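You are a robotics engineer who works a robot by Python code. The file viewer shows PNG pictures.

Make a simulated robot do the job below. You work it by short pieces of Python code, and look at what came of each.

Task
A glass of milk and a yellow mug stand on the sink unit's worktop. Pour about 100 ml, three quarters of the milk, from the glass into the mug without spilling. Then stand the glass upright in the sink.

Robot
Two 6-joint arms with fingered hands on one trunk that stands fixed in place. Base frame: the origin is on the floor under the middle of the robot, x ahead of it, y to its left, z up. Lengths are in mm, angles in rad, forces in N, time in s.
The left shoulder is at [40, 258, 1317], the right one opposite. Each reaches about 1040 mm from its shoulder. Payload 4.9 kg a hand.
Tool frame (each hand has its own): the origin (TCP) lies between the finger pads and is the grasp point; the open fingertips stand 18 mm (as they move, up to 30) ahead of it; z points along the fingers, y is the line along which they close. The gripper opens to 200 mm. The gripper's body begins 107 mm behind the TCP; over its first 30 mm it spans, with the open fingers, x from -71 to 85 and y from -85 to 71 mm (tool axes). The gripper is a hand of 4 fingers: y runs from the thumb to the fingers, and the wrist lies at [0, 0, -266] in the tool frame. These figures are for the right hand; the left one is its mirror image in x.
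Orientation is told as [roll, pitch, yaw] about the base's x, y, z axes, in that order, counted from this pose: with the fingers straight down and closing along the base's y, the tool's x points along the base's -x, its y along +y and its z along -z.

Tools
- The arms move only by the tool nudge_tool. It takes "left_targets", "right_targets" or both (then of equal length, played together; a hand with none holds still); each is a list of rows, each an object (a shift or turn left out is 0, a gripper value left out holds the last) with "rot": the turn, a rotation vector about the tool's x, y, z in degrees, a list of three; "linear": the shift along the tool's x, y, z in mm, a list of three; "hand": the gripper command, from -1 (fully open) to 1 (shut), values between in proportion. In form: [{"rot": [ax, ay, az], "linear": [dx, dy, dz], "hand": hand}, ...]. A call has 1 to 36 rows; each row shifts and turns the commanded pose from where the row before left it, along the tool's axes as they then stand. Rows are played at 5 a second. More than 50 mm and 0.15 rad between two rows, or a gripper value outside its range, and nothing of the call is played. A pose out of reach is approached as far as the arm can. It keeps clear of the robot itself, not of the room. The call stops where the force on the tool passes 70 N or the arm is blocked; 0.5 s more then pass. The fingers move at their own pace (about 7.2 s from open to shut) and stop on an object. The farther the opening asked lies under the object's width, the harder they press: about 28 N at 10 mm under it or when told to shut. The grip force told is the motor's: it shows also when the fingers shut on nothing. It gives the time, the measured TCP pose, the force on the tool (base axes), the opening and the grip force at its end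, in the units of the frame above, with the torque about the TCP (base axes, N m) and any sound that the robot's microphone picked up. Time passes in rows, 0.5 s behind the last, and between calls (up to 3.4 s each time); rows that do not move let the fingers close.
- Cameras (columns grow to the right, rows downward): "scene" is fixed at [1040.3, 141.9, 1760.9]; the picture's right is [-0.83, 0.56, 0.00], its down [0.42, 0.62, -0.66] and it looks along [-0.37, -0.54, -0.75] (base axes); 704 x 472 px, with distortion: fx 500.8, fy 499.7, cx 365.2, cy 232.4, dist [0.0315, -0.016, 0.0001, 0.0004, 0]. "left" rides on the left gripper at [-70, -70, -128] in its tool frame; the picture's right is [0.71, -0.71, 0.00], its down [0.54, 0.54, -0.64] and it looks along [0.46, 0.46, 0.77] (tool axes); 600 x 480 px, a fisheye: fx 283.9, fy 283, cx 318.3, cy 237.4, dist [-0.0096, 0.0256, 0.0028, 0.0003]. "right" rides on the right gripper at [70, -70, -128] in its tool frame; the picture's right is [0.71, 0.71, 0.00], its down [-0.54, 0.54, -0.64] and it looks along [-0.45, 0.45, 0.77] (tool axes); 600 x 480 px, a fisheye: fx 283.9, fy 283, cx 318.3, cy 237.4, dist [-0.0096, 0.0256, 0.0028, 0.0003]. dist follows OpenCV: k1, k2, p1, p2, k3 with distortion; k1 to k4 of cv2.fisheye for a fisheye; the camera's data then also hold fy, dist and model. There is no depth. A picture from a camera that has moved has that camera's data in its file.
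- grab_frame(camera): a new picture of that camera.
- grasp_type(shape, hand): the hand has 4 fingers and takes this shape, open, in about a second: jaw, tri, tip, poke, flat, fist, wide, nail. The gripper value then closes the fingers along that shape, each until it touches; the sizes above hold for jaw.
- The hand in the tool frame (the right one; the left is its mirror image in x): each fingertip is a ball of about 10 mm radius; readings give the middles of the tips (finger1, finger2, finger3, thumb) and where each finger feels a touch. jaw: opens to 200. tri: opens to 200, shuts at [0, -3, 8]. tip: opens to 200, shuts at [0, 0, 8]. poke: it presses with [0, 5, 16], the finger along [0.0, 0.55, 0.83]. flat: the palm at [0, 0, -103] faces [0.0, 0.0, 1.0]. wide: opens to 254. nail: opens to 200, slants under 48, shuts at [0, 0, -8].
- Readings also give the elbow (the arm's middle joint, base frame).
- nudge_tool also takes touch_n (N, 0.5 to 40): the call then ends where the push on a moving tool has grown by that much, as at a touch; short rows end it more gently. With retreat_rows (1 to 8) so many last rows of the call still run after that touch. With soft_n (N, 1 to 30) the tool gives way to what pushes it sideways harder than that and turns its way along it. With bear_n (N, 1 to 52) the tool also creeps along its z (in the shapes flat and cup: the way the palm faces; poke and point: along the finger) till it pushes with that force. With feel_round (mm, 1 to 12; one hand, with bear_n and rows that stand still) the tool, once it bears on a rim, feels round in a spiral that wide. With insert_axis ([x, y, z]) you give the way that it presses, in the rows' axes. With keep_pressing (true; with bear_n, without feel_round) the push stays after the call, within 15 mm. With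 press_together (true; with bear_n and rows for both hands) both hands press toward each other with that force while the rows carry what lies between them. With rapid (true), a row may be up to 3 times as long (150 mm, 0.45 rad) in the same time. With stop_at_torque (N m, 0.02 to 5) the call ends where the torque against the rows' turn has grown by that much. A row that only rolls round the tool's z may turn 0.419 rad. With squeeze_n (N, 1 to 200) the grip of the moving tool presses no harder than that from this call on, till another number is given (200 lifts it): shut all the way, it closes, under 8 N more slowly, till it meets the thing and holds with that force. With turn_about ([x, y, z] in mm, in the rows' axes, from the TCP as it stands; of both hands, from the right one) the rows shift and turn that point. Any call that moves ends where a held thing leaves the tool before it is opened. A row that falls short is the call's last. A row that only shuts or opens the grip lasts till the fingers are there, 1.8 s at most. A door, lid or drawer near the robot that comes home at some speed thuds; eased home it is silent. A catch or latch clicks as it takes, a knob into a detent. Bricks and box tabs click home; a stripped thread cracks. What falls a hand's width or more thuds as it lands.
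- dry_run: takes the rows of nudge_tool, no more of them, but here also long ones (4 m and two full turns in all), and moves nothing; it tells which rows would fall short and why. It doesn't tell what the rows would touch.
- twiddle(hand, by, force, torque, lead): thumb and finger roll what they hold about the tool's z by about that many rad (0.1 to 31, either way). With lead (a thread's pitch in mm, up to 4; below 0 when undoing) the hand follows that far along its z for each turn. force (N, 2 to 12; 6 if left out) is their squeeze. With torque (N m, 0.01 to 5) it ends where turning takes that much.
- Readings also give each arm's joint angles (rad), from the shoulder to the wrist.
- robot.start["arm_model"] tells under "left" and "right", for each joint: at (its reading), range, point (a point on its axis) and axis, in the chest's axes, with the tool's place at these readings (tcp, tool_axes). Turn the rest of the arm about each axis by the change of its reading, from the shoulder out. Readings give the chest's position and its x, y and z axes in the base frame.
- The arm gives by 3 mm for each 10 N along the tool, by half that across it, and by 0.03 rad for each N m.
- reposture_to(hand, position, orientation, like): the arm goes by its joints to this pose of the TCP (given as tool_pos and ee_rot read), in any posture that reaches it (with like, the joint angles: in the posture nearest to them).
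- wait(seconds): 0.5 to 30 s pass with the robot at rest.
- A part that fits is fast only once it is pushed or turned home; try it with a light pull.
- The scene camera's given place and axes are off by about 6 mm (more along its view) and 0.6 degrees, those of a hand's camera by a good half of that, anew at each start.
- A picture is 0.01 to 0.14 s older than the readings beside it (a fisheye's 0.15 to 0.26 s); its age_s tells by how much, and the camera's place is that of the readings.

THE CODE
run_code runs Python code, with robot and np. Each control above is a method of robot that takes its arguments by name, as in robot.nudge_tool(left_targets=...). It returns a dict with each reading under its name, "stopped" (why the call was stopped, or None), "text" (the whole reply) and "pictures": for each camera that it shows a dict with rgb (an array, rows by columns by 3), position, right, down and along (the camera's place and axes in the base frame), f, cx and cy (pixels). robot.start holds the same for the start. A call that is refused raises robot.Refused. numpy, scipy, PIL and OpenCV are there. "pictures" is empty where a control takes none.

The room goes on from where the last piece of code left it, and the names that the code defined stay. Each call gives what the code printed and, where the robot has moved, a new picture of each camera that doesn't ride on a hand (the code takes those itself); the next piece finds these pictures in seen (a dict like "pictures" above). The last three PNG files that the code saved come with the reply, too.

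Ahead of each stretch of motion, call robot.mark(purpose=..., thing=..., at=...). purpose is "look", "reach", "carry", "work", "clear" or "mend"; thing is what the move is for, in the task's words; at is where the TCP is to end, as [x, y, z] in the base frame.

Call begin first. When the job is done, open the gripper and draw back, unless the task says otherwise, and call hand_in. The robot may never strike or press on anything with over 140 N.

Request:
begin()

```text
The code runs in /workdir/runs/start0.
time: 0.0
left_tool_pos: [737.4, 0.8, 1252.9]
left_ee_rot: [0.001, -0.002, -0.409]
left_wrist_force: [-0.1, 0.1, 0.3]
left_ft_torque: [0.0, 0.0, 0.03]
left_gripper_width: 199.7
left_finger_force: 0.0
left_shape: jaw
left_fingertips: [[-110.0, -0.2, 8.5], [-0.3, 110.6, 8.0], [109.8, -0.2, 8.7], [-0.2, -110.1, 7.9]]
left_joint angles: [1.649, -0.347, 0.0, 0.37, 1.178, -2.702, 2.67]
left_elbow: [388.6, 133.6, 1375.6]
right_tool_pos: [379.0, -430.1, 1294.7]
right_ee_rot: [0.0, 0.001, -0.409]
right_wrist_force: [0.2, -1.0, 0.7]
right_ft_torque: [-0.04, -0.03, -0.01]
right_gripper_width: 199.9
right_finger_force: 0.1
right_shape: jaw
right_fingertips: [[109.3, -0.1, 8.6], [0.3, 108.7, 7.5], [-108.5, 0.0, 8.2], [-0.6, -110.6, 8.0]]
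right_joint angles: [0.321, 2.19, 0.0, 2.068, -1.508, 1.932, 1.752]
right_elbow: [3.4, -560.9, 1533.4]
chest position: [-0.7, -0.4, 1316.5]
chest axes: [[1.0, 0.0, 0.0], [0.0, 1.0, 0.0], [0.0, 0.0, 1.0]]
at 0 s; pictures: scene
```

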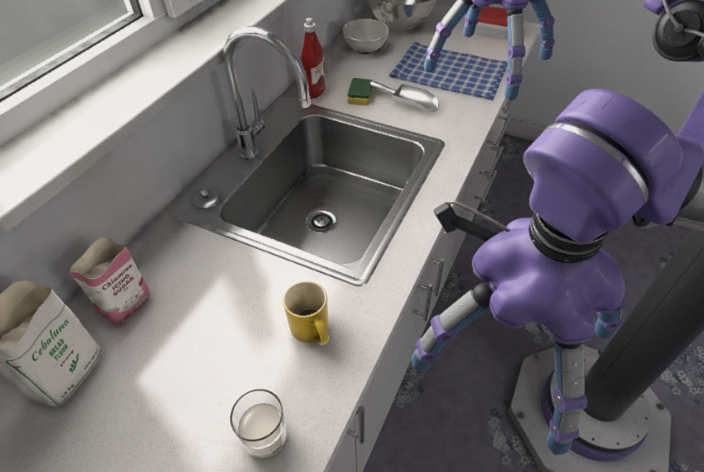

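```python
from PIL import Image
import json
print(robot.start.keys())
print(robot.start['arm_model'])
pics={}
for c in ['scene','left','right']:
    r=robot.grab_frame(camera=c)
    p=r['pictures'][c]
    pics[c]=p
    print(c,{k:v for k,v in p.items() if k!='rgb'})
    im=Image.fromarray(p['rgb']); im=im.resize((im.width*2,im.height*2),Image.LANCZOS); im.save(c+'.png')
```

```text
dict_keys(['stopped', 'text', 'time', 'left_tool_pos', 'left_ee_rot', 'left_wrist_force', 'left_ft_torque', 'left_gripper_width', 'left_finger_force', 'left_shape', 'left_fingertips', 'left_joint angles', 'left_elbow', 'right_tool_pos', 'right_ee_rot', 'right_wrist_force', 'right_ft_torque', 'right_gripper_width', 'right_finger_force', 'right_shape', 'right_fingertips', 'right_joint angles', 'right_elbow', 'chest position', 'chest axes', 'pictures', 'arm_model'])
{'left': {'at': [1.64899, -0.34697, 0.0, 0.37001, 1.17862, -2.70107, 2.67053], 'range': [[-1.15192, 2.96706], [-0.40143, 2.56563], [0.0, 0.0], [0.03491, 2.51327], [-2.86234, 2.86234], [-2.86234, 2.86234], [-3.00197, 3.00197]], 'point': [[40.0, 181.6, 0.0], [40.0, 258.1, 0.0], [145.0, 220.0, 8.2], [387.3, 131.2, 60.0], [508.5, 86.9, 85.1], [737.3, 1.1, 201.1], [737.4, 1.1, 146.1]], 'axis': [[0.0, -1.0, 0.0], [-0.078, 0.0, 0.997], [0.0, 0.0, 0.0], [-0.3389, -0.9404, -0.0265], [-0.8459, 0.317, -0.429], [-0.8648, -0.0544, 0.4992], [-0.0012, -0.0003, 1.0]], 'slides': [False, False, False, False, False, False, False], 'tcp': [737.6, 1.2, -64.6], 'tool_axes': [[-0.9178, 0.3971, -0.001], [0.3972, 0.9178, 0.0007], [0.0012, 0.0003, -1.0]]}, 'right': {'at': [0.32166, 2.19074, 0.0, 2.06804, -1.50814, 1.93138, 1.75196], 'range': [[-1.15192, 2.96706], [-0.40143, 2.56563], [0.0, 0.0], [0.03491, 2.51327], [-2.86234, 2.86234], [-2.86234, 2.86234], [-3.00197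, 3.00197]], 'point': [[40.0, -181.7, 0.0], [40.0, -258.1, 0.0], [19.4, -349.2, 61.7], [2.5, -561.8, 216.1], [129.4, -535.8, 238.8], [378.7, -430.8, 242.8], [378.7, -430.8, 187.8]], 'axis': [[0.0, -1.0, 0.0], [-0.9487, 0.0, -0.3162], [0.0, 0.0, 0.0], [-0.2573, 0.581, 0.7721], [0.9215, 0.3882, 0.015], [0.1954, 0.8439, -0.4997], [0.0004, 0.0004, -1.0]], 'slides': [False, False, False, False, False, False, False], 'tcp': [378.8, -430.7, -22.9], 'tool_axes': [[-0.9177, 0.3972, -0.0002], [0.3972, 0.9177, 0.0005], [0.0004, 0.0004, -1.0]]}}
scene {'position': array([1040.3,  141.9, 1760.9]), 'right': array([-0.828 ,  0.5607,  0.    ]), 'down': array([ 0.4225,  0.6239, -0.6574]), 'along': array([-0.3686, -0.5444, -0.7535]), 'f': 500.8, 'cx': 365.2, 'cy': 232.4, 'fy': 499.7, 'dist': array([ 0.0315, -0.016 ,  0.0001,  0.0004,  0.    ]), 'model': 'radial', 'age_s': 0.02}
left {'position': array([ 774.4,  -91.1, 1379. ]), 'right': array([-9.298e-01, -3.682e-01, -7.000e-04]), 'down': array([-0.2825,  0.7121,  0.6428]), 'along': array([-0.2362,  0.5978, -0.766 ]), 'f': 283.9, 'cx': 318.3, 'cy': 237.4, 'fy': 283.0, 'dist': array([-0.0096,  0.0256,  0.0028,  0.0003]), 'model': 'fisheye', 'age_s': 0.162}
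right {'position': array([ 286.9, -468. , 1421.7]), 'right': array([-3.681e-01,  9.297e-01, -4.000e-04]), 'down': array([0.7111, 0.2819, 0.644 ]), 'along': array([ 0.5989,  0.2368, -0.765 ]), 'f': 283.9, 'cx': 318.3, 'cy': 237.4, 'fy': 283.0, 'dist': array([-0.0096,  0.0256,  0.0028,  0.0003]), 'model': 'fisheye', 'age_s': 0.22}
at 0 s; pictures: scene.png, left.png, right.png
```

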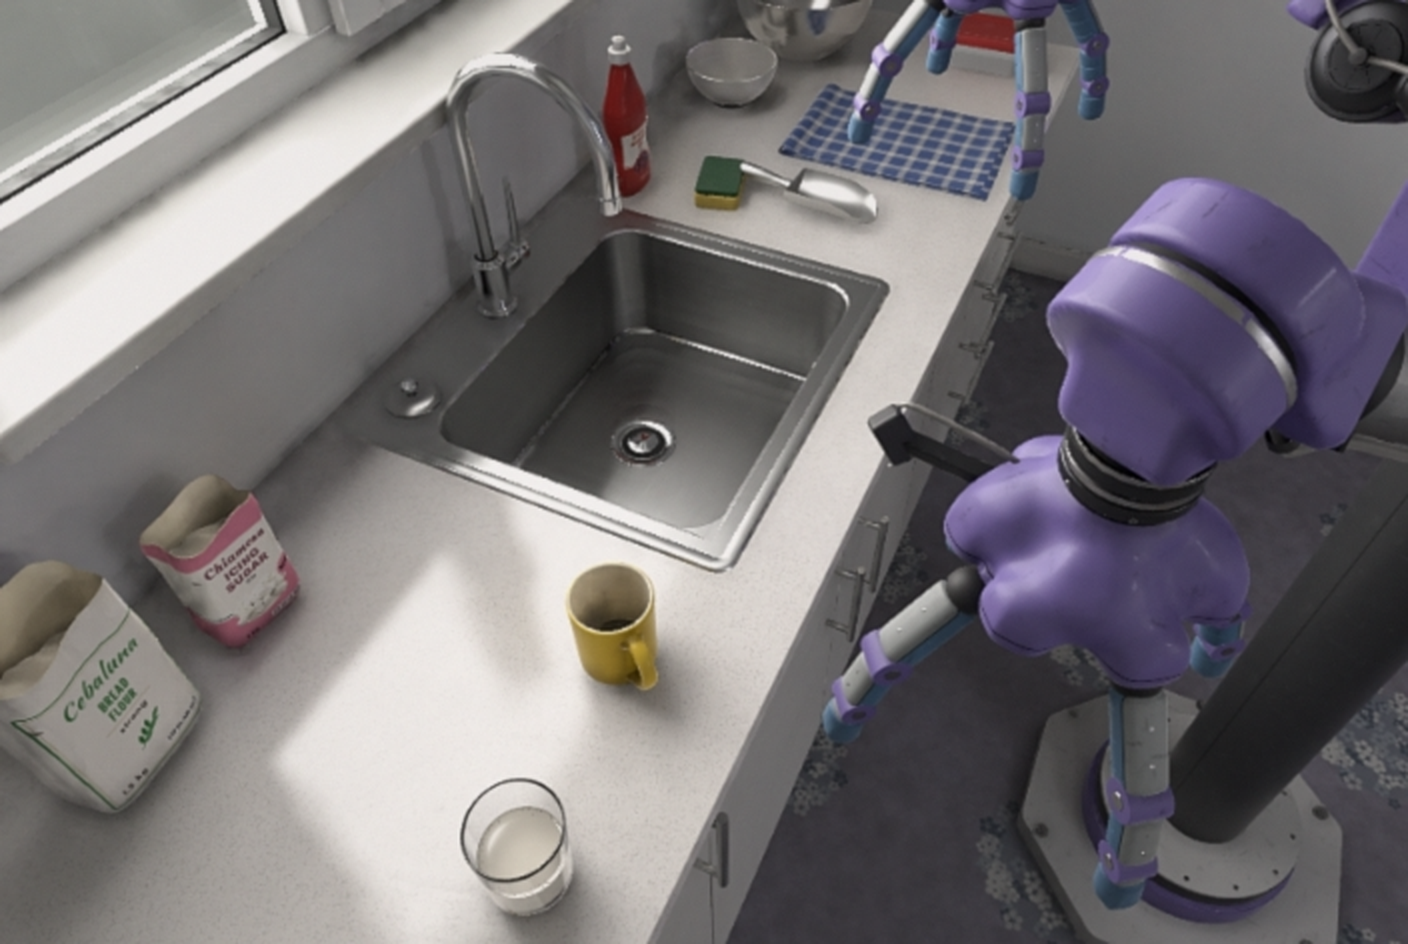

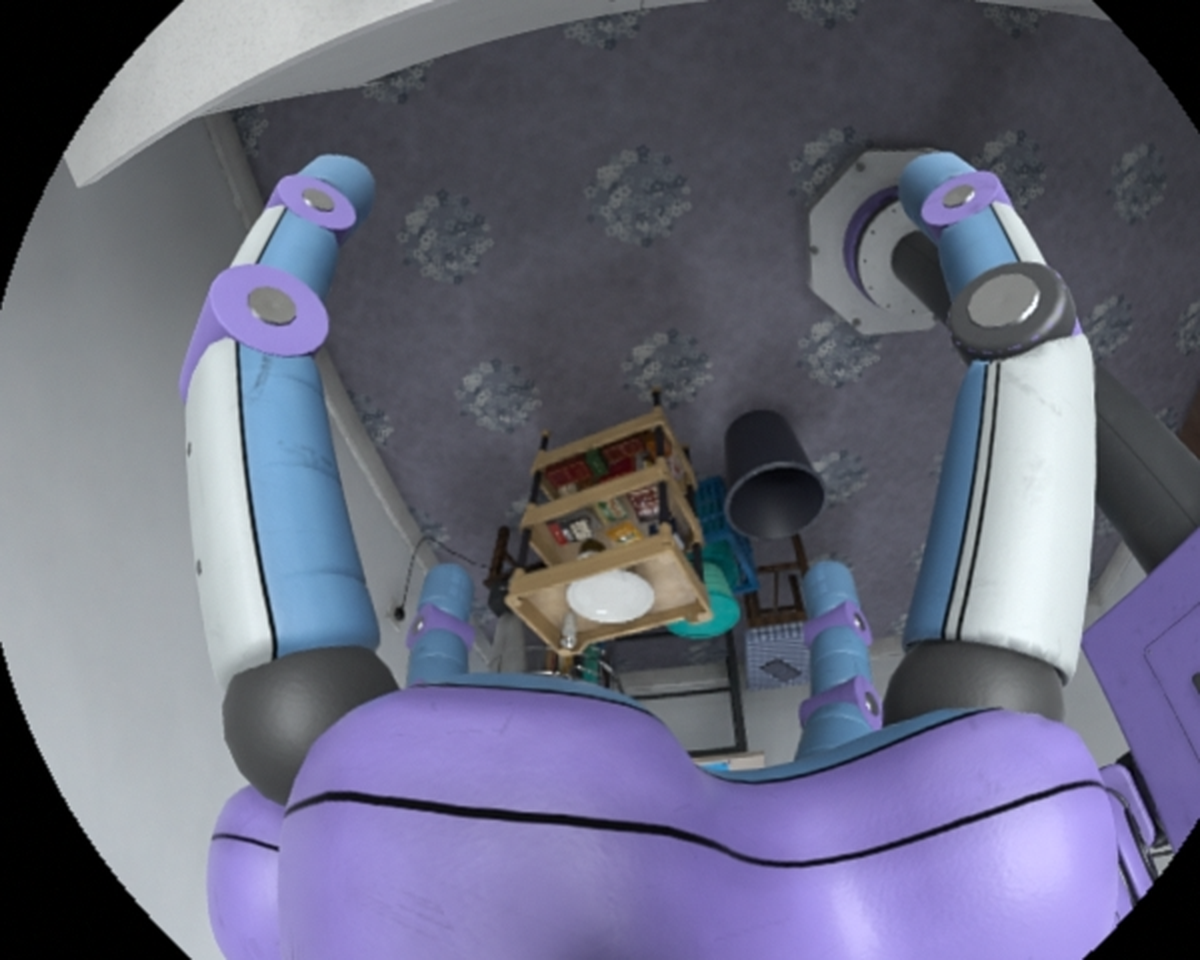

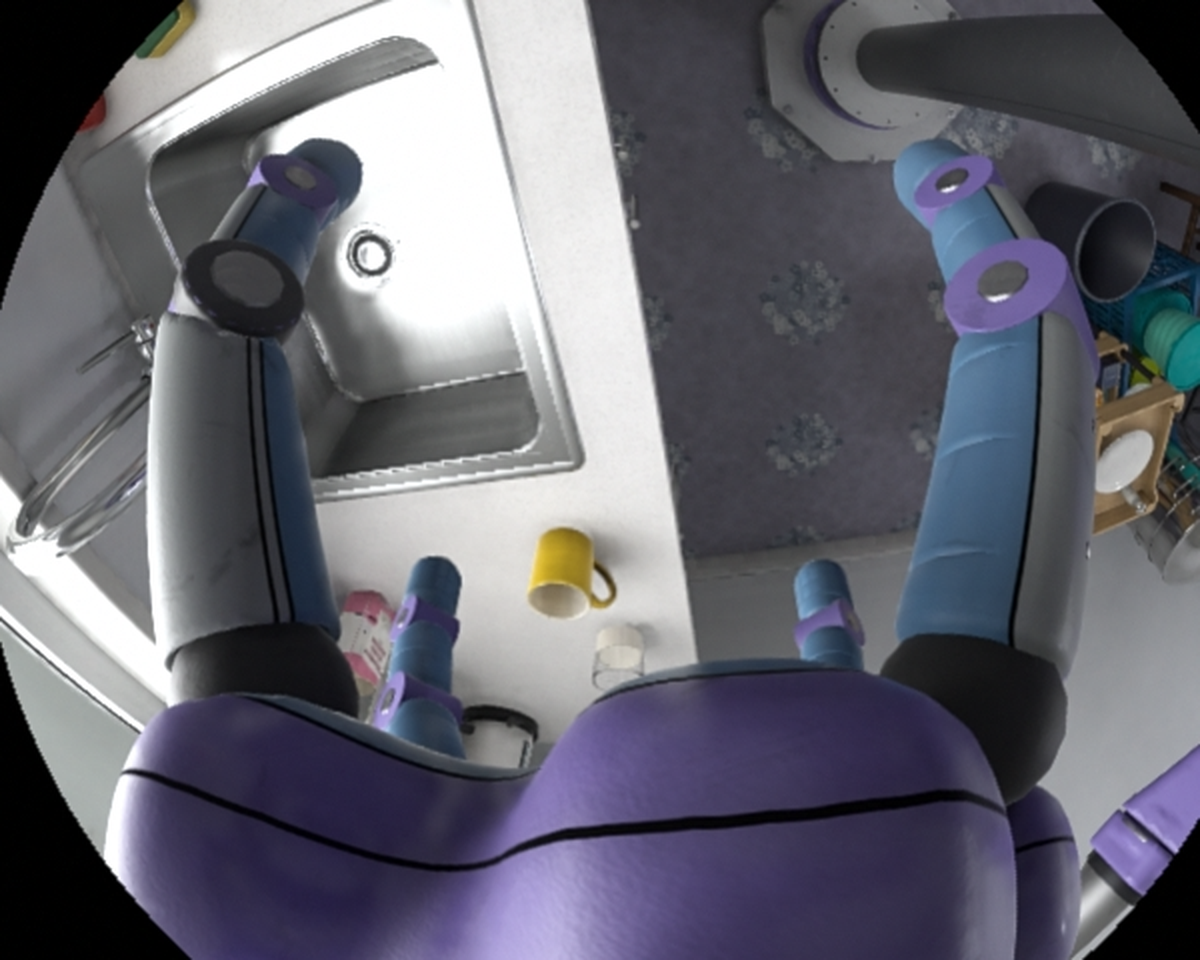

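```python
import cv2
from PIL import ImageDraw
from scipy.spatial.transform import Rotation as Rot
np.set_printoptions(precision=3,suppress=True,linewidth=160)
def Kof(p): return np.array([[p['f'],0,p['cx']],[0,p['fy'],p['cy']],[0,0,1.]])
def camR(p):
    M=np.array([p['right'],p['down'],p['along']]).T
    u,s,vt=np.linalg.svd(M); return u@vt
def ray(p,uv):
    uv=np.array(uv,float).reshape(1,1,2)
    if p['model']=='fisheye': n=cv2.fisheye.undistortPoints(uv,Kof(p),np.array(p['dist'],float))
    else: n=cv2.undistortPoints(uv,Kof(p),np.array(p['dist'],float))
    d=camR(p)@np.array([n[0,0,0],n[0,0,1],1.]); return np.array(p['position'],float),d/np.linalg.norm(d)
def proj(p,X):
    X=np.atleast_2d(np.array(X,float)); Xc=(X-p['position'])@camR(p)
    if p['model']=='fisheye':
        r=np.hypot(Xc[:,0],Xc[:,1]); th=np.arctan2(r,Xc[:,2]); k=p['dist']
        td=th*(1+k[0]*th**2+k[1]*th**4+k[2]*th**6+k[3]*th**8)
        return np.c_[p['f']*td*Xc[:,0]/r+p['cx'],p['fy']*td*Xc[:,1]/r+p['cy']]
    uv,_=cv2.projectPoints(Xc,np.zeros(3),np.zeros(3),Kof(p),np.array(p['dist'],float)); return uv[:,0]
def atz(p,uv,z):
    o,d=ray(p,uv); return o+d*(z-o[2])/d[2]
def tri(obs):
    A=np.zeros((3,3));b=np.zeros(3);rs=[]
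    for p,uv in obs:
        o,d=ray(p,uv);M=np.eye(3)-np.outer(d,d);A+=M;b+=M@o;rs.append((o,M))
    X=np.linalg.solve(A,b); return X,[round(float(np.linalg.norm(M@(X-o))),1) for o,M in rs]
def crop(p,box,s,name,pts=None,grid=10,gain=1.0):
    x0,y0,x1,y1=box
    a=np.clip(p['rgb'][y0:y1,x0:x1].astype(float)*gain,0,255).astype(np.uint8)
    im=Image.fromarray(a).resize(((x1-x0)*s,(y1-y0)*s),Image.BICUBIC); d=ImageDraw.Draw(im)
    if grid:
        for x in range((x0//grid+1)*grid,x1,grid):
            X=(x-x0+.5)*s; d.line([(X,0),(X,8)],fill=(255,0,0)); d.text((X+2,8),str(x),fill=(255,0,0))
        for y in range((y0//grid+1)*grid,y1,grid):
            Y=(y-y0+.5)*s; d.line([(0,Y),(8,Y)],fill=(255,0,0)); d.text((10,Y-5),str(y),fill=(255,0,0))
    if pts is not None:
        for u,v in pts:
            X=(u-x0+.5)*s;Y=(v-y0+.5)*s; d.ellipse([X-1.2,Y-1.2,X+1.2,Y+1.2],fill=(0,255,0))
    im.save(name)
def avgpic(c,n=6):
    ps=[robot.grab_frame(camera=c)['pictures'][c] for i in range(n)]
    p=dict(ps[-1]); p['rgb']=np.mean([q['rgb'] for q in ps],0).round().astype(np.uint8); return p
S0=avgpic('scene'); R0=avgpic('right'); L0=avgpic('left')
crop(S0,(210,370,310,470),10,'a.png'); crop(S0,(260,265,360,365),10,'b.png'); crop(R0,(245,250,345,350),10,'c.png')
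```

```text
at 0 s; pictures: a.png, b.png, c.png
```

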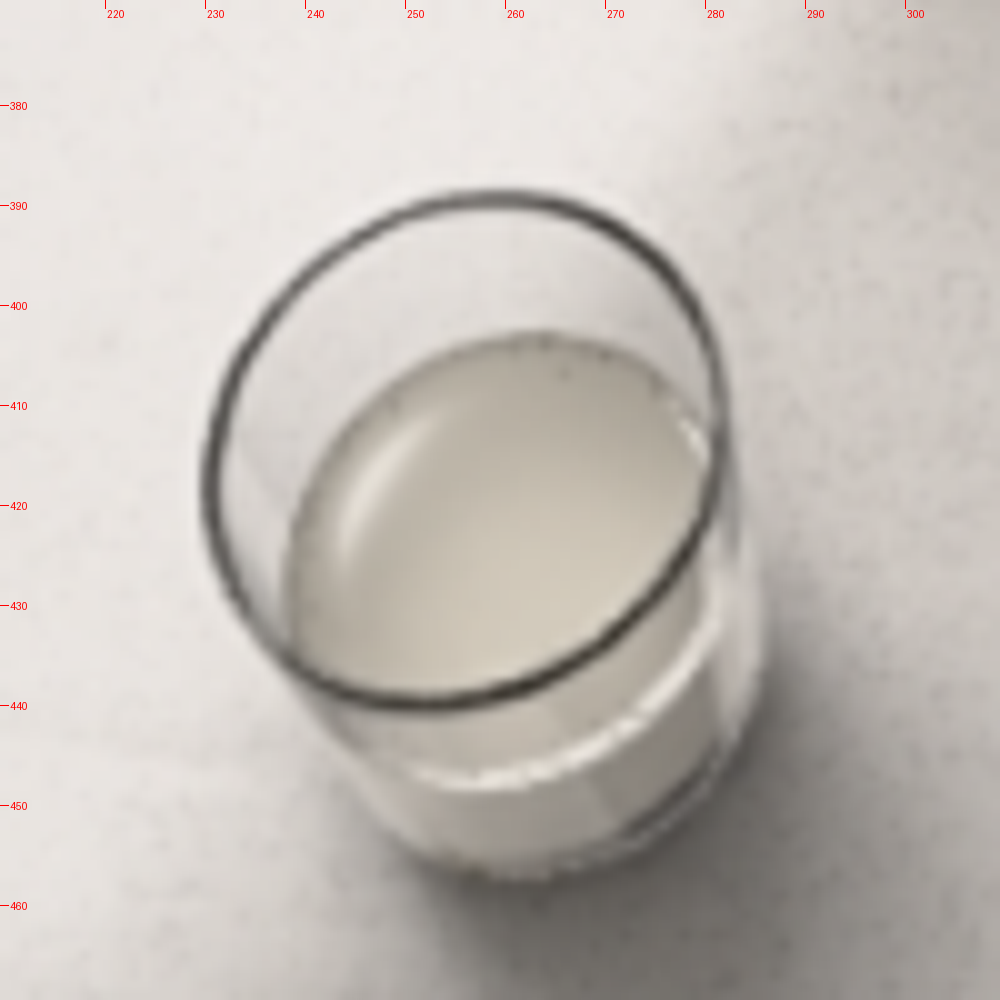

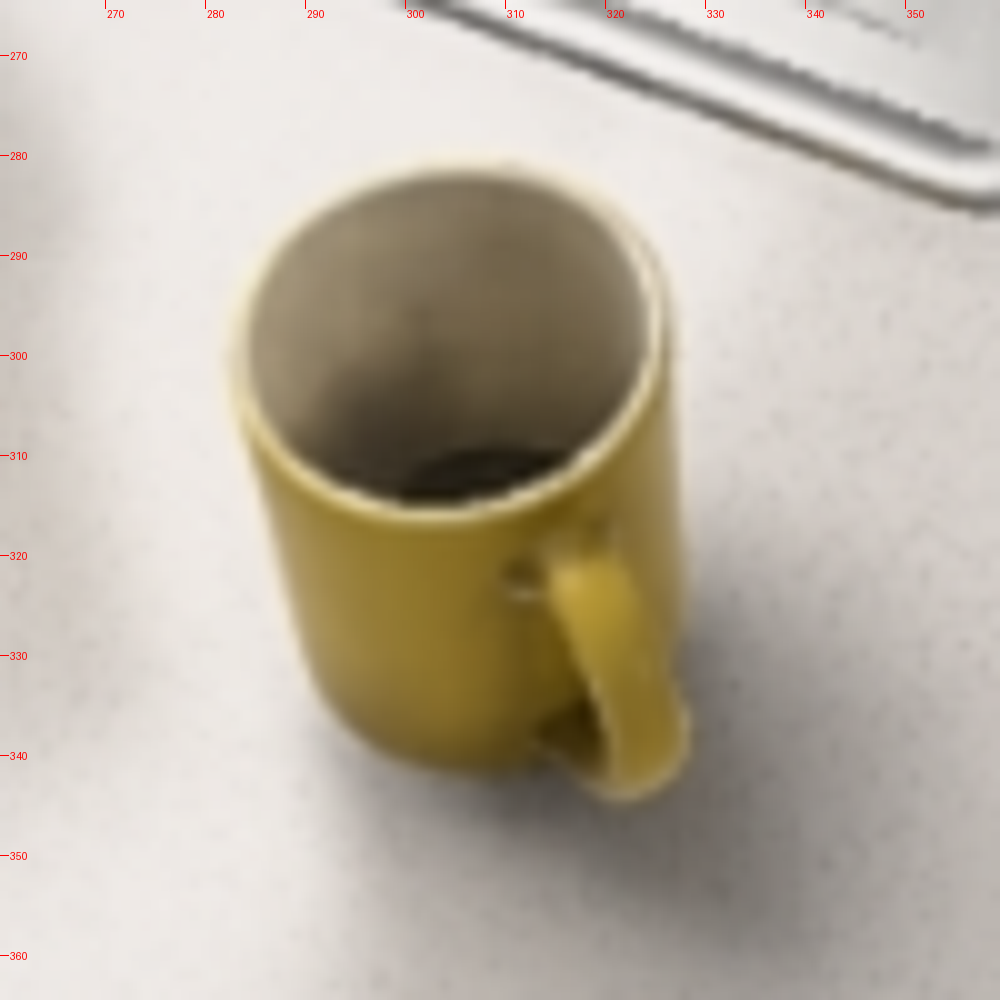

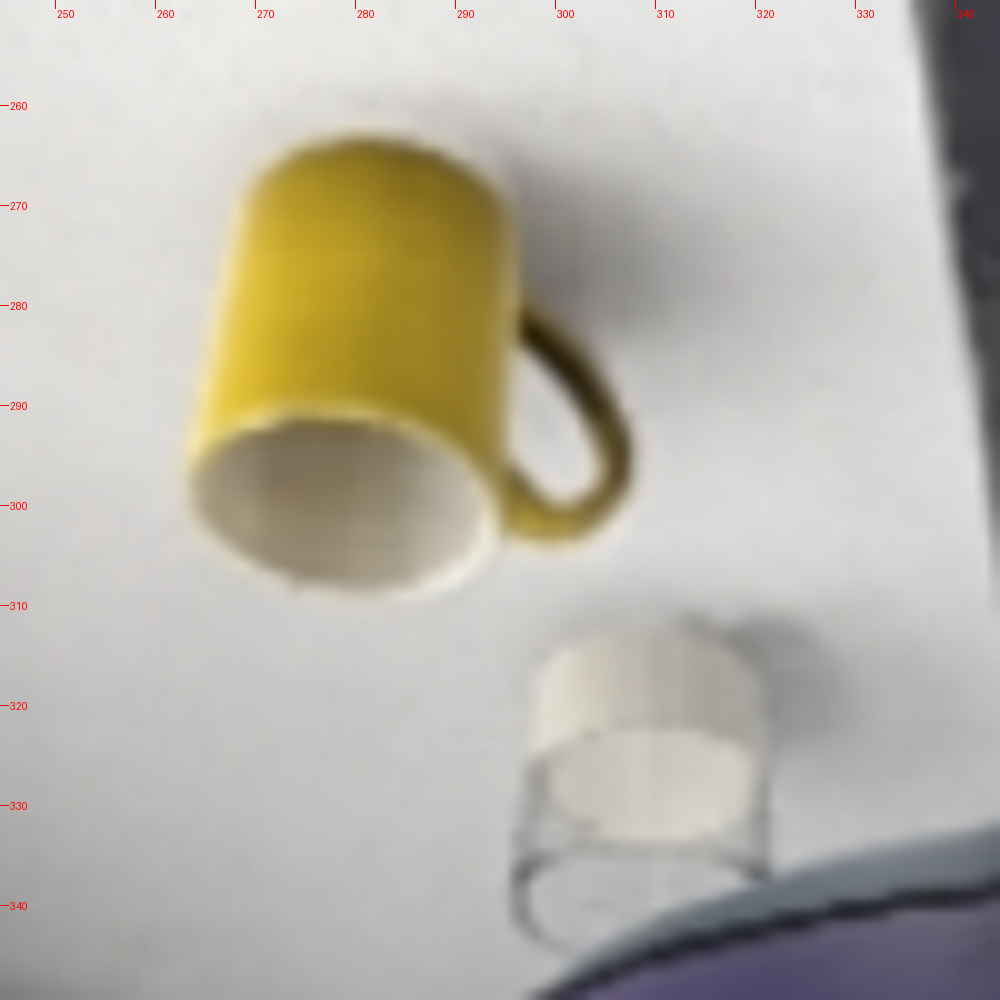

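```python
print('mug rim',tri([(S0,(304.2,298.4)),(R0,(278.8,299.8))]))
print('glass rim',tri([(S0,(256,414.6)),(R0,(308.8,339.5))]))
print('milk',tri([(S0,(259.7,425.3)),(R0,(309.5,327.8))]))
print('drain',tri([(S0,(320.5,220.5)),(R0,(185,127))]))
print('sink corner near',tri([(S0,(361,286)),(R0,(290.5,234))]))
crop(S0,(160,80,460,300),4,'a.png',grid=20); crop(R0,(20,0,320,270),4,'b.png',grid=20)
```

```text
mug rim (array([ 847.448, -348.334,  990.918]), [4.1, 4.1])
glass rim (array([1014.952, -206.034,  987.094]), [5.2, 5.2])
milk (array([1015.713, -205.2  ,  943.77 ]), [4.3, 4.3])
drain (array([ 607.84 , -727.499,  712.349]), [3.1, 3.1])
sink corner near (array([ 709.99 , -368.209,  896.065]), [4.2, 4.2])
at 0 s; pictures: a.png, b.png
```

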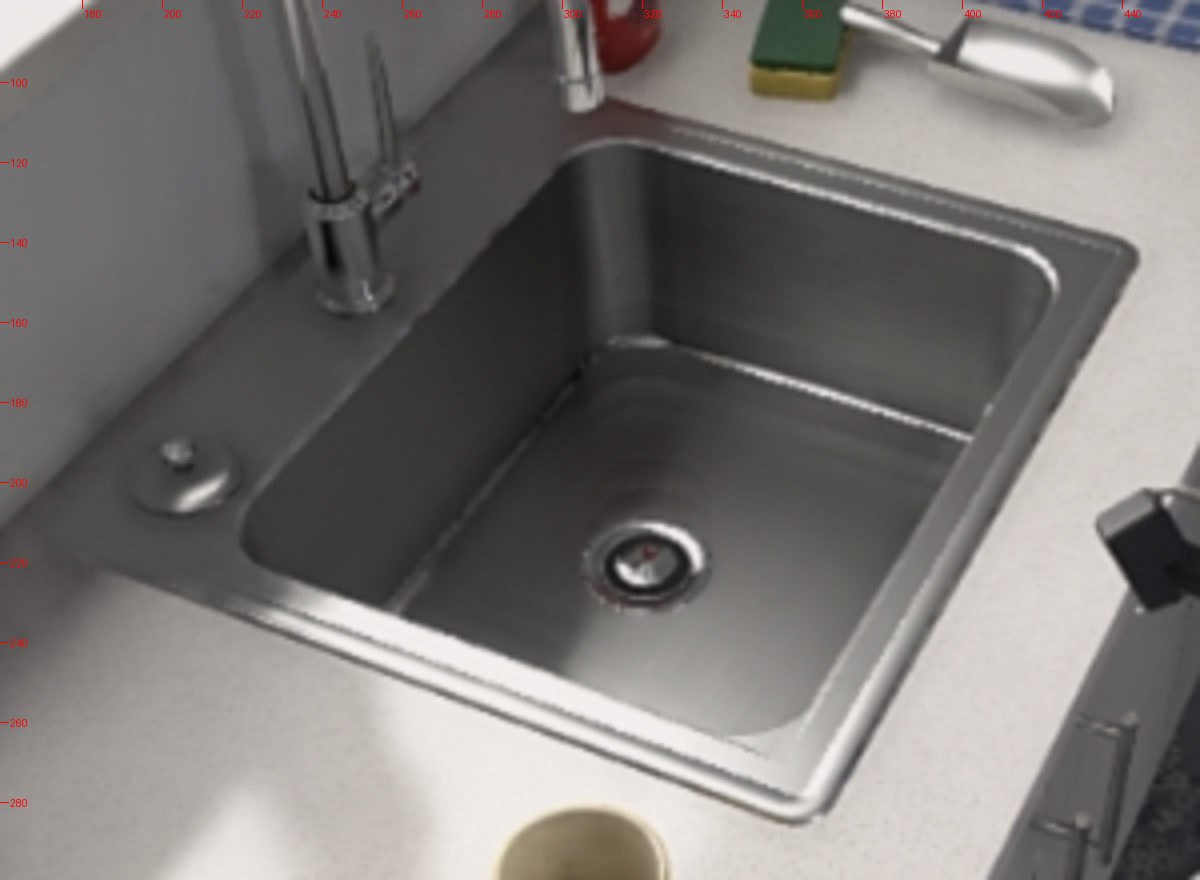

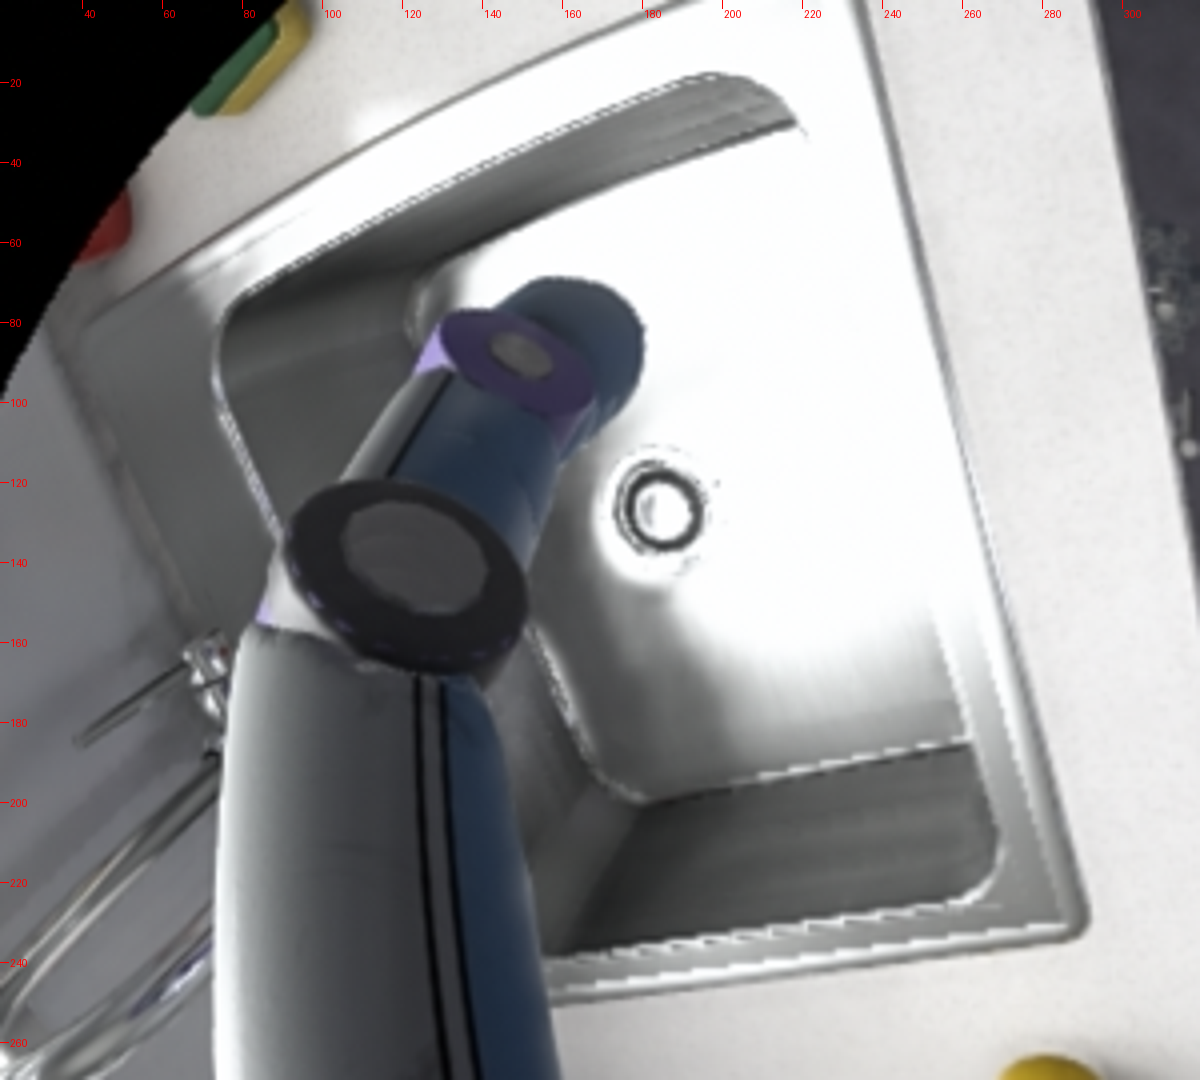

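```python
def ortho(p,z,name,xr=(100,1400),yr=(-1200,200),s=0.8):
    xs=np.arange(xr[0],xr[1],1/s); ys=np.arange(yr[1],yr[0],-1/s)
    X,Y=np.meshgrid(xs,ys); P=np.c_[X.ravel(),Y.ravel(),np.full(X.size,z)]
    uv=proj(p,P).astype(np.float32).reshape(X.shape+(2,))
    a=cv2.remap(p['rgb'],uv[...,0],uv[...,1],cv2.INTER_CUBIC)
    im=Image.fromarray(a); d=ImageDraw.Draw(im)
    for x in range(int(np.ceil(xr[0]/100)*100),xr[1],100):
        d.line([((x-xr[0])*s,0),((x-xr[0])*s,im.height)],fill=(255,80,80)); d.text(((x-xr[0])*s+2,2),str(x),fill=(255,255,0))
    for y in range(int(np.ceil(yr[0]/100)*100),yr[1],100):
        d.line([(0,(yr[1]-y)*s),(im.width,(yr[1]-y)*s)],fill=(255,80,80)); d.text((2,(yr[1]-y)*s+2),str(y),fill=(255,255,0))
    im.save(name)
ortho(S0,897,'a.png'); ortho(R0,897,'b.png'); ortho(L0,897,'c.png',xr=(400,2000),yr=(-600,600),s=0.6)
```

```text
at 0 s; pictures: a.png, b.png, c.png
```

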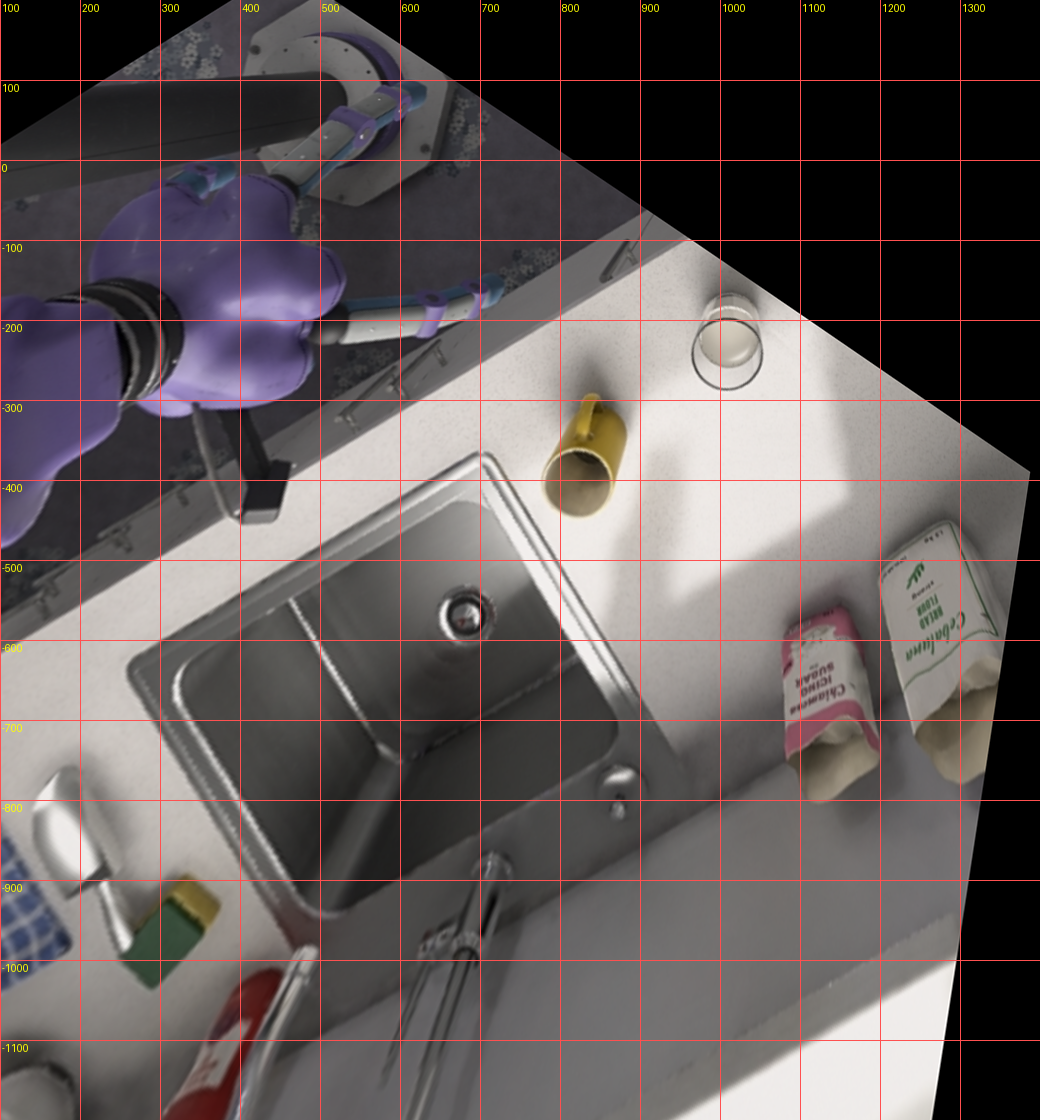

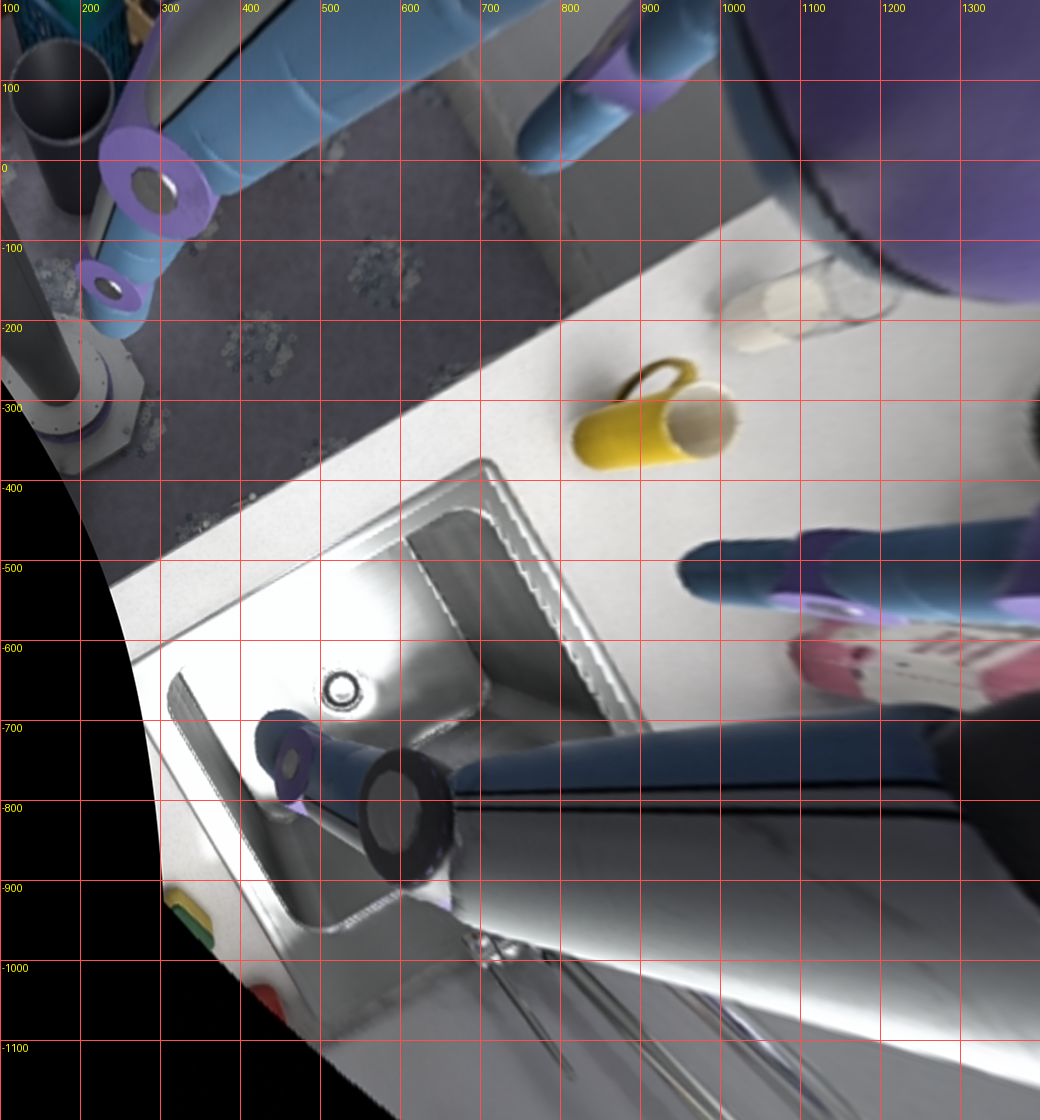

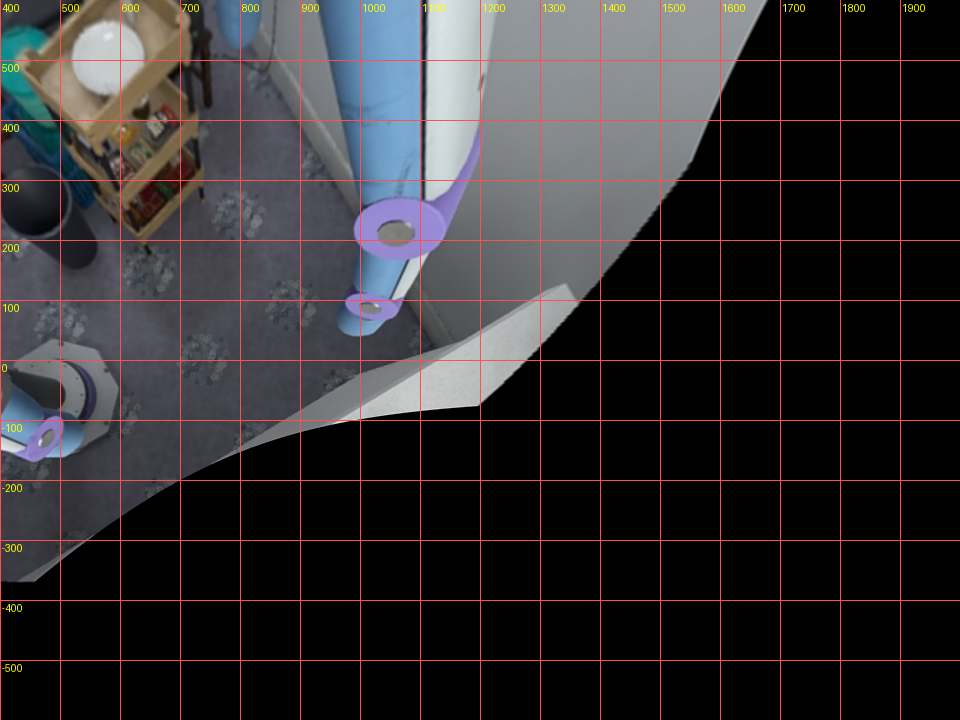

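```python
from scipy.optimize import least_squares
from scipy.ndimage import map_coordinates
def circ(c,r,n=72,R=np.eye(3)):
    t=np.linspace(0,2*np.pi,n,endpoint=False); return np.array(c)+r*(np.c_[np.cos(t),np.sin(t),0*t]@R.T)
def fitc(p,uvs,z):
    P=np.array([atz(p,uv,z) for uv in uvs])[:,:2]
    s=least_squares(lambda x:np.linalg.norm(P-x[:2],axis=1)-x[2],[*P.mean(0),35]); return s.x,np.abs(s.fun).max()
def c2(box,s,pts): return [(box[0]+x/s-.5,box[1]+y/s-.5) for x,y in pts]
g_rim=c2((210,370),10,[(495,198),(600,220),(680,290),(718,400),(700,520),(620,630),(520,690),(420,706),(320,682),(240,600),(210,480),(240,360),(320,265),(400,217)])
g_milk=c2((210,370),10,[(540,330),(620,347),(680,395),(440,358),(360,420),(300,510),(283,590),(480,790),(560,775),(640,730),(700,665),(722,600)])
g_base=c2((210,370),10,[(400,842),(460,872),(530,880),(600,866),(680,820),(740,745),(765,660)])
m_rim=c2((260,265),10,[(470,172),(560,190),(625,245),(648,320),(620,410),(540,480),(440,507),(340,485),(270,420),(247,345),(280,255),(360,195)])
m_base=c2((260,265),10,[(320,705),(380,752),(450,772),(520,772)])
for z in (980,987,994):
    print(z,'rim',fitc(S0,g_rim,z),'mug',fitc(S0,m_rim,z+4))
for z in (935,940,945,950): print(z,'milk',fitc(S0,g_milk,z))
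for z in (890,895,900,905): print(z,'base',fitc(S0,g_base,z),fitc(S0,m_base,z))
AM=robot.start['arm_model']['right']; CH=np.array(robot.start['chest position'])
q0=np.array(AM['at']); PT=np.array(AM['point']); AX=np.array(AM['axis']); RG=np.array(AM['range'])
T0R=np.array(AM['tool_axes']).T; u_,s_,v_=np.linalg.svd(T0R); T0R=u_@v_
def fk(q,full=False):
    R=np.eye(3); t=np.zeros(3); pts=[]; axs=[]
    for i in range(7):
        pts.append(R@PT[i]+t+CH); axs.append(R@AX[i])
        if i==2: continue
        Ri=Rot.from_rotvec(AX[i]/np.linalg.norm(AX[i])*(q[i]-q0[i])).as_matrix()
        t=t+R@(PT[i]-Ri@PT[i]); R=R@Ri
    P=R@np.array(AM['tcp'])+t+CH
    return (P,R@T0R,np.array(pts),np.array(axs)) if full else (P,R@T0R)
IDX=[0,1,3,4,5,6]
def ik(P,R,qi):
    def f(x):
        q=np.zeros(7); q[IDX]=x; p,r=fk(q)
        return np.r_[p-P,300*Rot.from_matrix(r@R.T).as_rotvec(),0.02*(x-np.array(qi)[IDX])]
    s=least_squares(f,np.clip(np.array(qi)[IDX],RG[IDX,0]+1e-4,RG[IDX,1]-1e-4),bounds=(RG[IDX,0],RG[IDX,1]))
    q=np.zeros(7); q[IDX]=s.x; return q,np.linalg.norm(s.fun[:6])
for e in (0.035,0.1,0.15,0.2,0.3,0.4,0.5,0.6):
    q=q0.copy(); q[3]=e; P,R,pts,_=fk(q,True); print(e,np.linalg.norm(pts[5]-pts[1]))
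RB=np.diag([-1.,1,-1])
def rpy2R(e): return Rot.from_euler('xyz',e).as_matrix()@RB
def R2rpy(R): return Rot.from_matrix(R@RB.T).as_euler('xyz')
print(rpy2R(robot.start['right_ee_rot']),T0R)
```

```text
980 rim (array([1011.669, -205.278,   39.716]), np.float64(0.5556320433704371)) mug (array([ 843.293, -349.314,   36.833]), np.float64(0.5530319672221964))
987 rim (array([1011.925, -202.166,   39.36 ]), np.float64(0.5506513486119928)) mug (array([ 845.068, -344.888,   36.501]), np.float64(0.548049055899142))
994 rim (array([1012.182, -199.054,   39.004]), np.float64(0.545670653739883)) mug (array([ 846.843, -340.462,   36.169]), np.float64(0.5430661194823259))
935 milk (array([1011.879, -204.378,   36.61 ]), np.float64(0.8680022234993103))
940 milk (array([1012.051, -202.282,   36.389]), np.float64(0.8627473365137419))
945 milk (array([1012.224, -200.186,   36.167]), np.float64(0.8574924492178866))
950 milk (array([1012.396, -198.089,   35.945]), np.float64(0.8522375622416973))
890 base (array([1012.129, -204.49 ,   36.657]), np.float64(0.24976065959359062)) (array([ 840.043, -352.063,   43.311]), np.float64(0.1100032108797393))
895 base (array([1012.291, -202.502,   36.447]), np.float64(0.24832673690458762)) (array([ 841.193, -349.227,   43.063]), np.float64(0.10937165774200963))
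900 base (array([1012.453, -200.513,   36.237]), np.float64(0.24689281406693908)) (array([ 842.343, -346.391,   42.814]), np.float64(0.10874010930869105))
905 base (array([1012.614, -198.524,   36.026]), np.float64(0.24545889146151012)) (array([ 843.493, -343.555,   42.565]), np.float64(0.10810855963671884))
0.035 772.1164235298968
0.1 773.3993444054415
0.15 773.8309791909949
0.2 773.779484906026
0.3 772.2275410848235
0.4 768.7474038623345
0.5 763.3477987355709
0.6 756.0422647265419
[[-0.918  0.398 -0.001]
 [ 0.398  0.918  0.   ]
 [ 0.001  0.    -1.   ]] [[-0.918  0.397  0.   ]
 [ 0.397  0.918  0.   ]
 [-0.     0.001 -1.   ]]
at 0 s; pictures: none, as the robot has not moved
```

```python
ZC=896
a=atz(S0,(361,286),ZC); b=atz(S0,(445,142),ZC); U=(a-b)/np.linalg.norm(a-b); N=np.array([U[1],-U[0],0]); print(a,b,U,np.degrees(np.arctan2(U[1],U[0])))
tb=atz(S0,(248,152),ZC+2); print('tapbase',tb)
for uv in [(305,106),(303,90),(298,65),(280,43),(255,30),(235,35),(227,55),(243,128)]:
    o,d=ray(S0,uv); X=o+d*((tb-o)@U)/(d@U); print(uv,X,(X-tb)@N, proj(R0,X))
for nm,uv in dict(left=(300,248),left2=(240,226),back=(255,168),right=(370,130),front=(400,192),front2=(365,250)).items():
    X=atz(S0,uv,ZC); print(nm,X,X@U,X@N)
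for nm,uv in dict(right=(365,177),back=(280,203),drain=(320.5,220.5),drainedge=(337,220)).items():
    X=atz(S0,uv,718); print('floor',nm,X,X@U,X@N)
for nm,uv in dict(left=(220,230),right=(140,42),front=(262,186),back=(82,122)).items():
    X=atz(R0,uv,ZC); print('R',nm,X,X@U,X@N)
for nm,uv in dict(left=(220,192),right=(180,42),back=(160,178)).items():
    X=atz(R0,uv,718); print('Rfloor',nm,X,X@U,X@N)
st=robot.start
pts=[]
for h in ('left','right'):
    R=rpy2R(st[h+'_ee_rot']); P=np.array(st[h+'_tool_pos'])
    pts+=list(proj(S0,P+np.array(st[h+'_fingertips'])@R.T))
    if h=='left':
        for z,r in [(-107,75),(-137,75),(-185,32),(-266,60)]:
            pts+=list(proj(S0,P+circ([0,0,z],r)@R.T))
crop(S0,(400,0,704,472),3,'a.png',pts=pts,grid=20)
R=rpy2R(st['right_ee_rot']); P=np.array(st['right_tool_pos'])
pts=[]
for t in np.array(st['right_fingertips']):
    X=P+R@t; d=X-R0['position']; d/=np.linalg.norm(d); e1=np.cross(d,[0,0,1]); e1/=np.linalg.norm(e1); e2=np.cross(d,e1)
    pts+=list(proj(R0,circ(X,10,36,np.c_[e1,e2,d])))
crop(R0,(0,0,600,480),2,'b.png',pts=pts,grid=50)
```

```text
[ 708.235 -364.214  896.   ] [ 254.714 -631.824  896.   ] [0.861 0.508 0.   ] 30.54366537604492
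tapbase [ 716.601 -890.846  898.   ]
(305, 106) [ 617.569 -723.016 1100.146] -194.87003805357327 [[104.665 211.387]]
(303, 90) [ 617.923 -723.615 1140.99 ] -194.174253043073 [[ 91.539 226.438]]
(298, 65) [ 620.799 -728.489 1199.256] -188.51499675969842 [[ 69.562 251.507]]
(280, 43) [ 640.035 -761.09  1239.098] -150.6618929570282 [[ 42.638 272.168]]
(255, 30) [ 669.394 -810.844 1253.931] -92.89185852953877 [[ 21.157 280.798]]
(235, 35) [ 697.312 -858.157 1230.784] -37.95642788043672 [[ 16.155 271.949]]
(227, 55) [ 714.748 -887.707 1176.59 ] -3.645549537727484 [[ 26.154 252.344]]
(243, 128) [ 715.779 -889.453  976.68 ] -1.6182470606239991 [[ 81.108 194.202]]
left [ 763.55  -526.175  896.   ] 390.2024529597396 841.1964245768066
left2 [ 846.051 -661.725  896.   ] 392.3691766251014 999.8640142122498
back [ 728.609 -825.016  896.   ] 208.23961840737618 1080.8133140913285
right [ 393.328 -789.738  896.   ] -62.59012649445351 880.0432422794325
front [ 471.914 -544.527  896.   ] 129.70625394201915 708.7938366655637
front2 [ 646.752 -440.101  896.   ] 333.35247881760483 707.7096676237567
floor right [ 404.275 -798.497  718.   ] -57.61311052090562 893.1500617119304
floor back [ 671.653 -844.853  718.   ] 149.10572242896887 1068.9536799974512
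floor drain [ 609.523 -719.257  718.   ] 159.42453518719762 929.2111089488318
floor drainedge [ 569.958 -694.787  718.   ] 137.7851406867279 888.0293170748355
R left [ 765.618 -539.687  896.   ] 385.11623185441067 853.8838652822539
R right [ 374.36  -793.838  896.   ] -81.00945143245815 873.9344845384741
R front [ 608.508 -470.831  896.   ] 284.7988391522432 714.739723286828
R back [ 575.356 -937.475  896.   ] 19.100766687526264 1099.785397857576
Rfloor left [ 780.691 -588.534  718.   ] 373.2741910038422 903.6132644700101
Rfloor right [ 384.896 -789.258  718.   ] -69.60838023597127 875.3439078363275
Rfloor back [ 794.551 -790.144  718.   ] 282.7537087553017 1084.2926098213711
at 0 s; pictures: a.png, b.png
```

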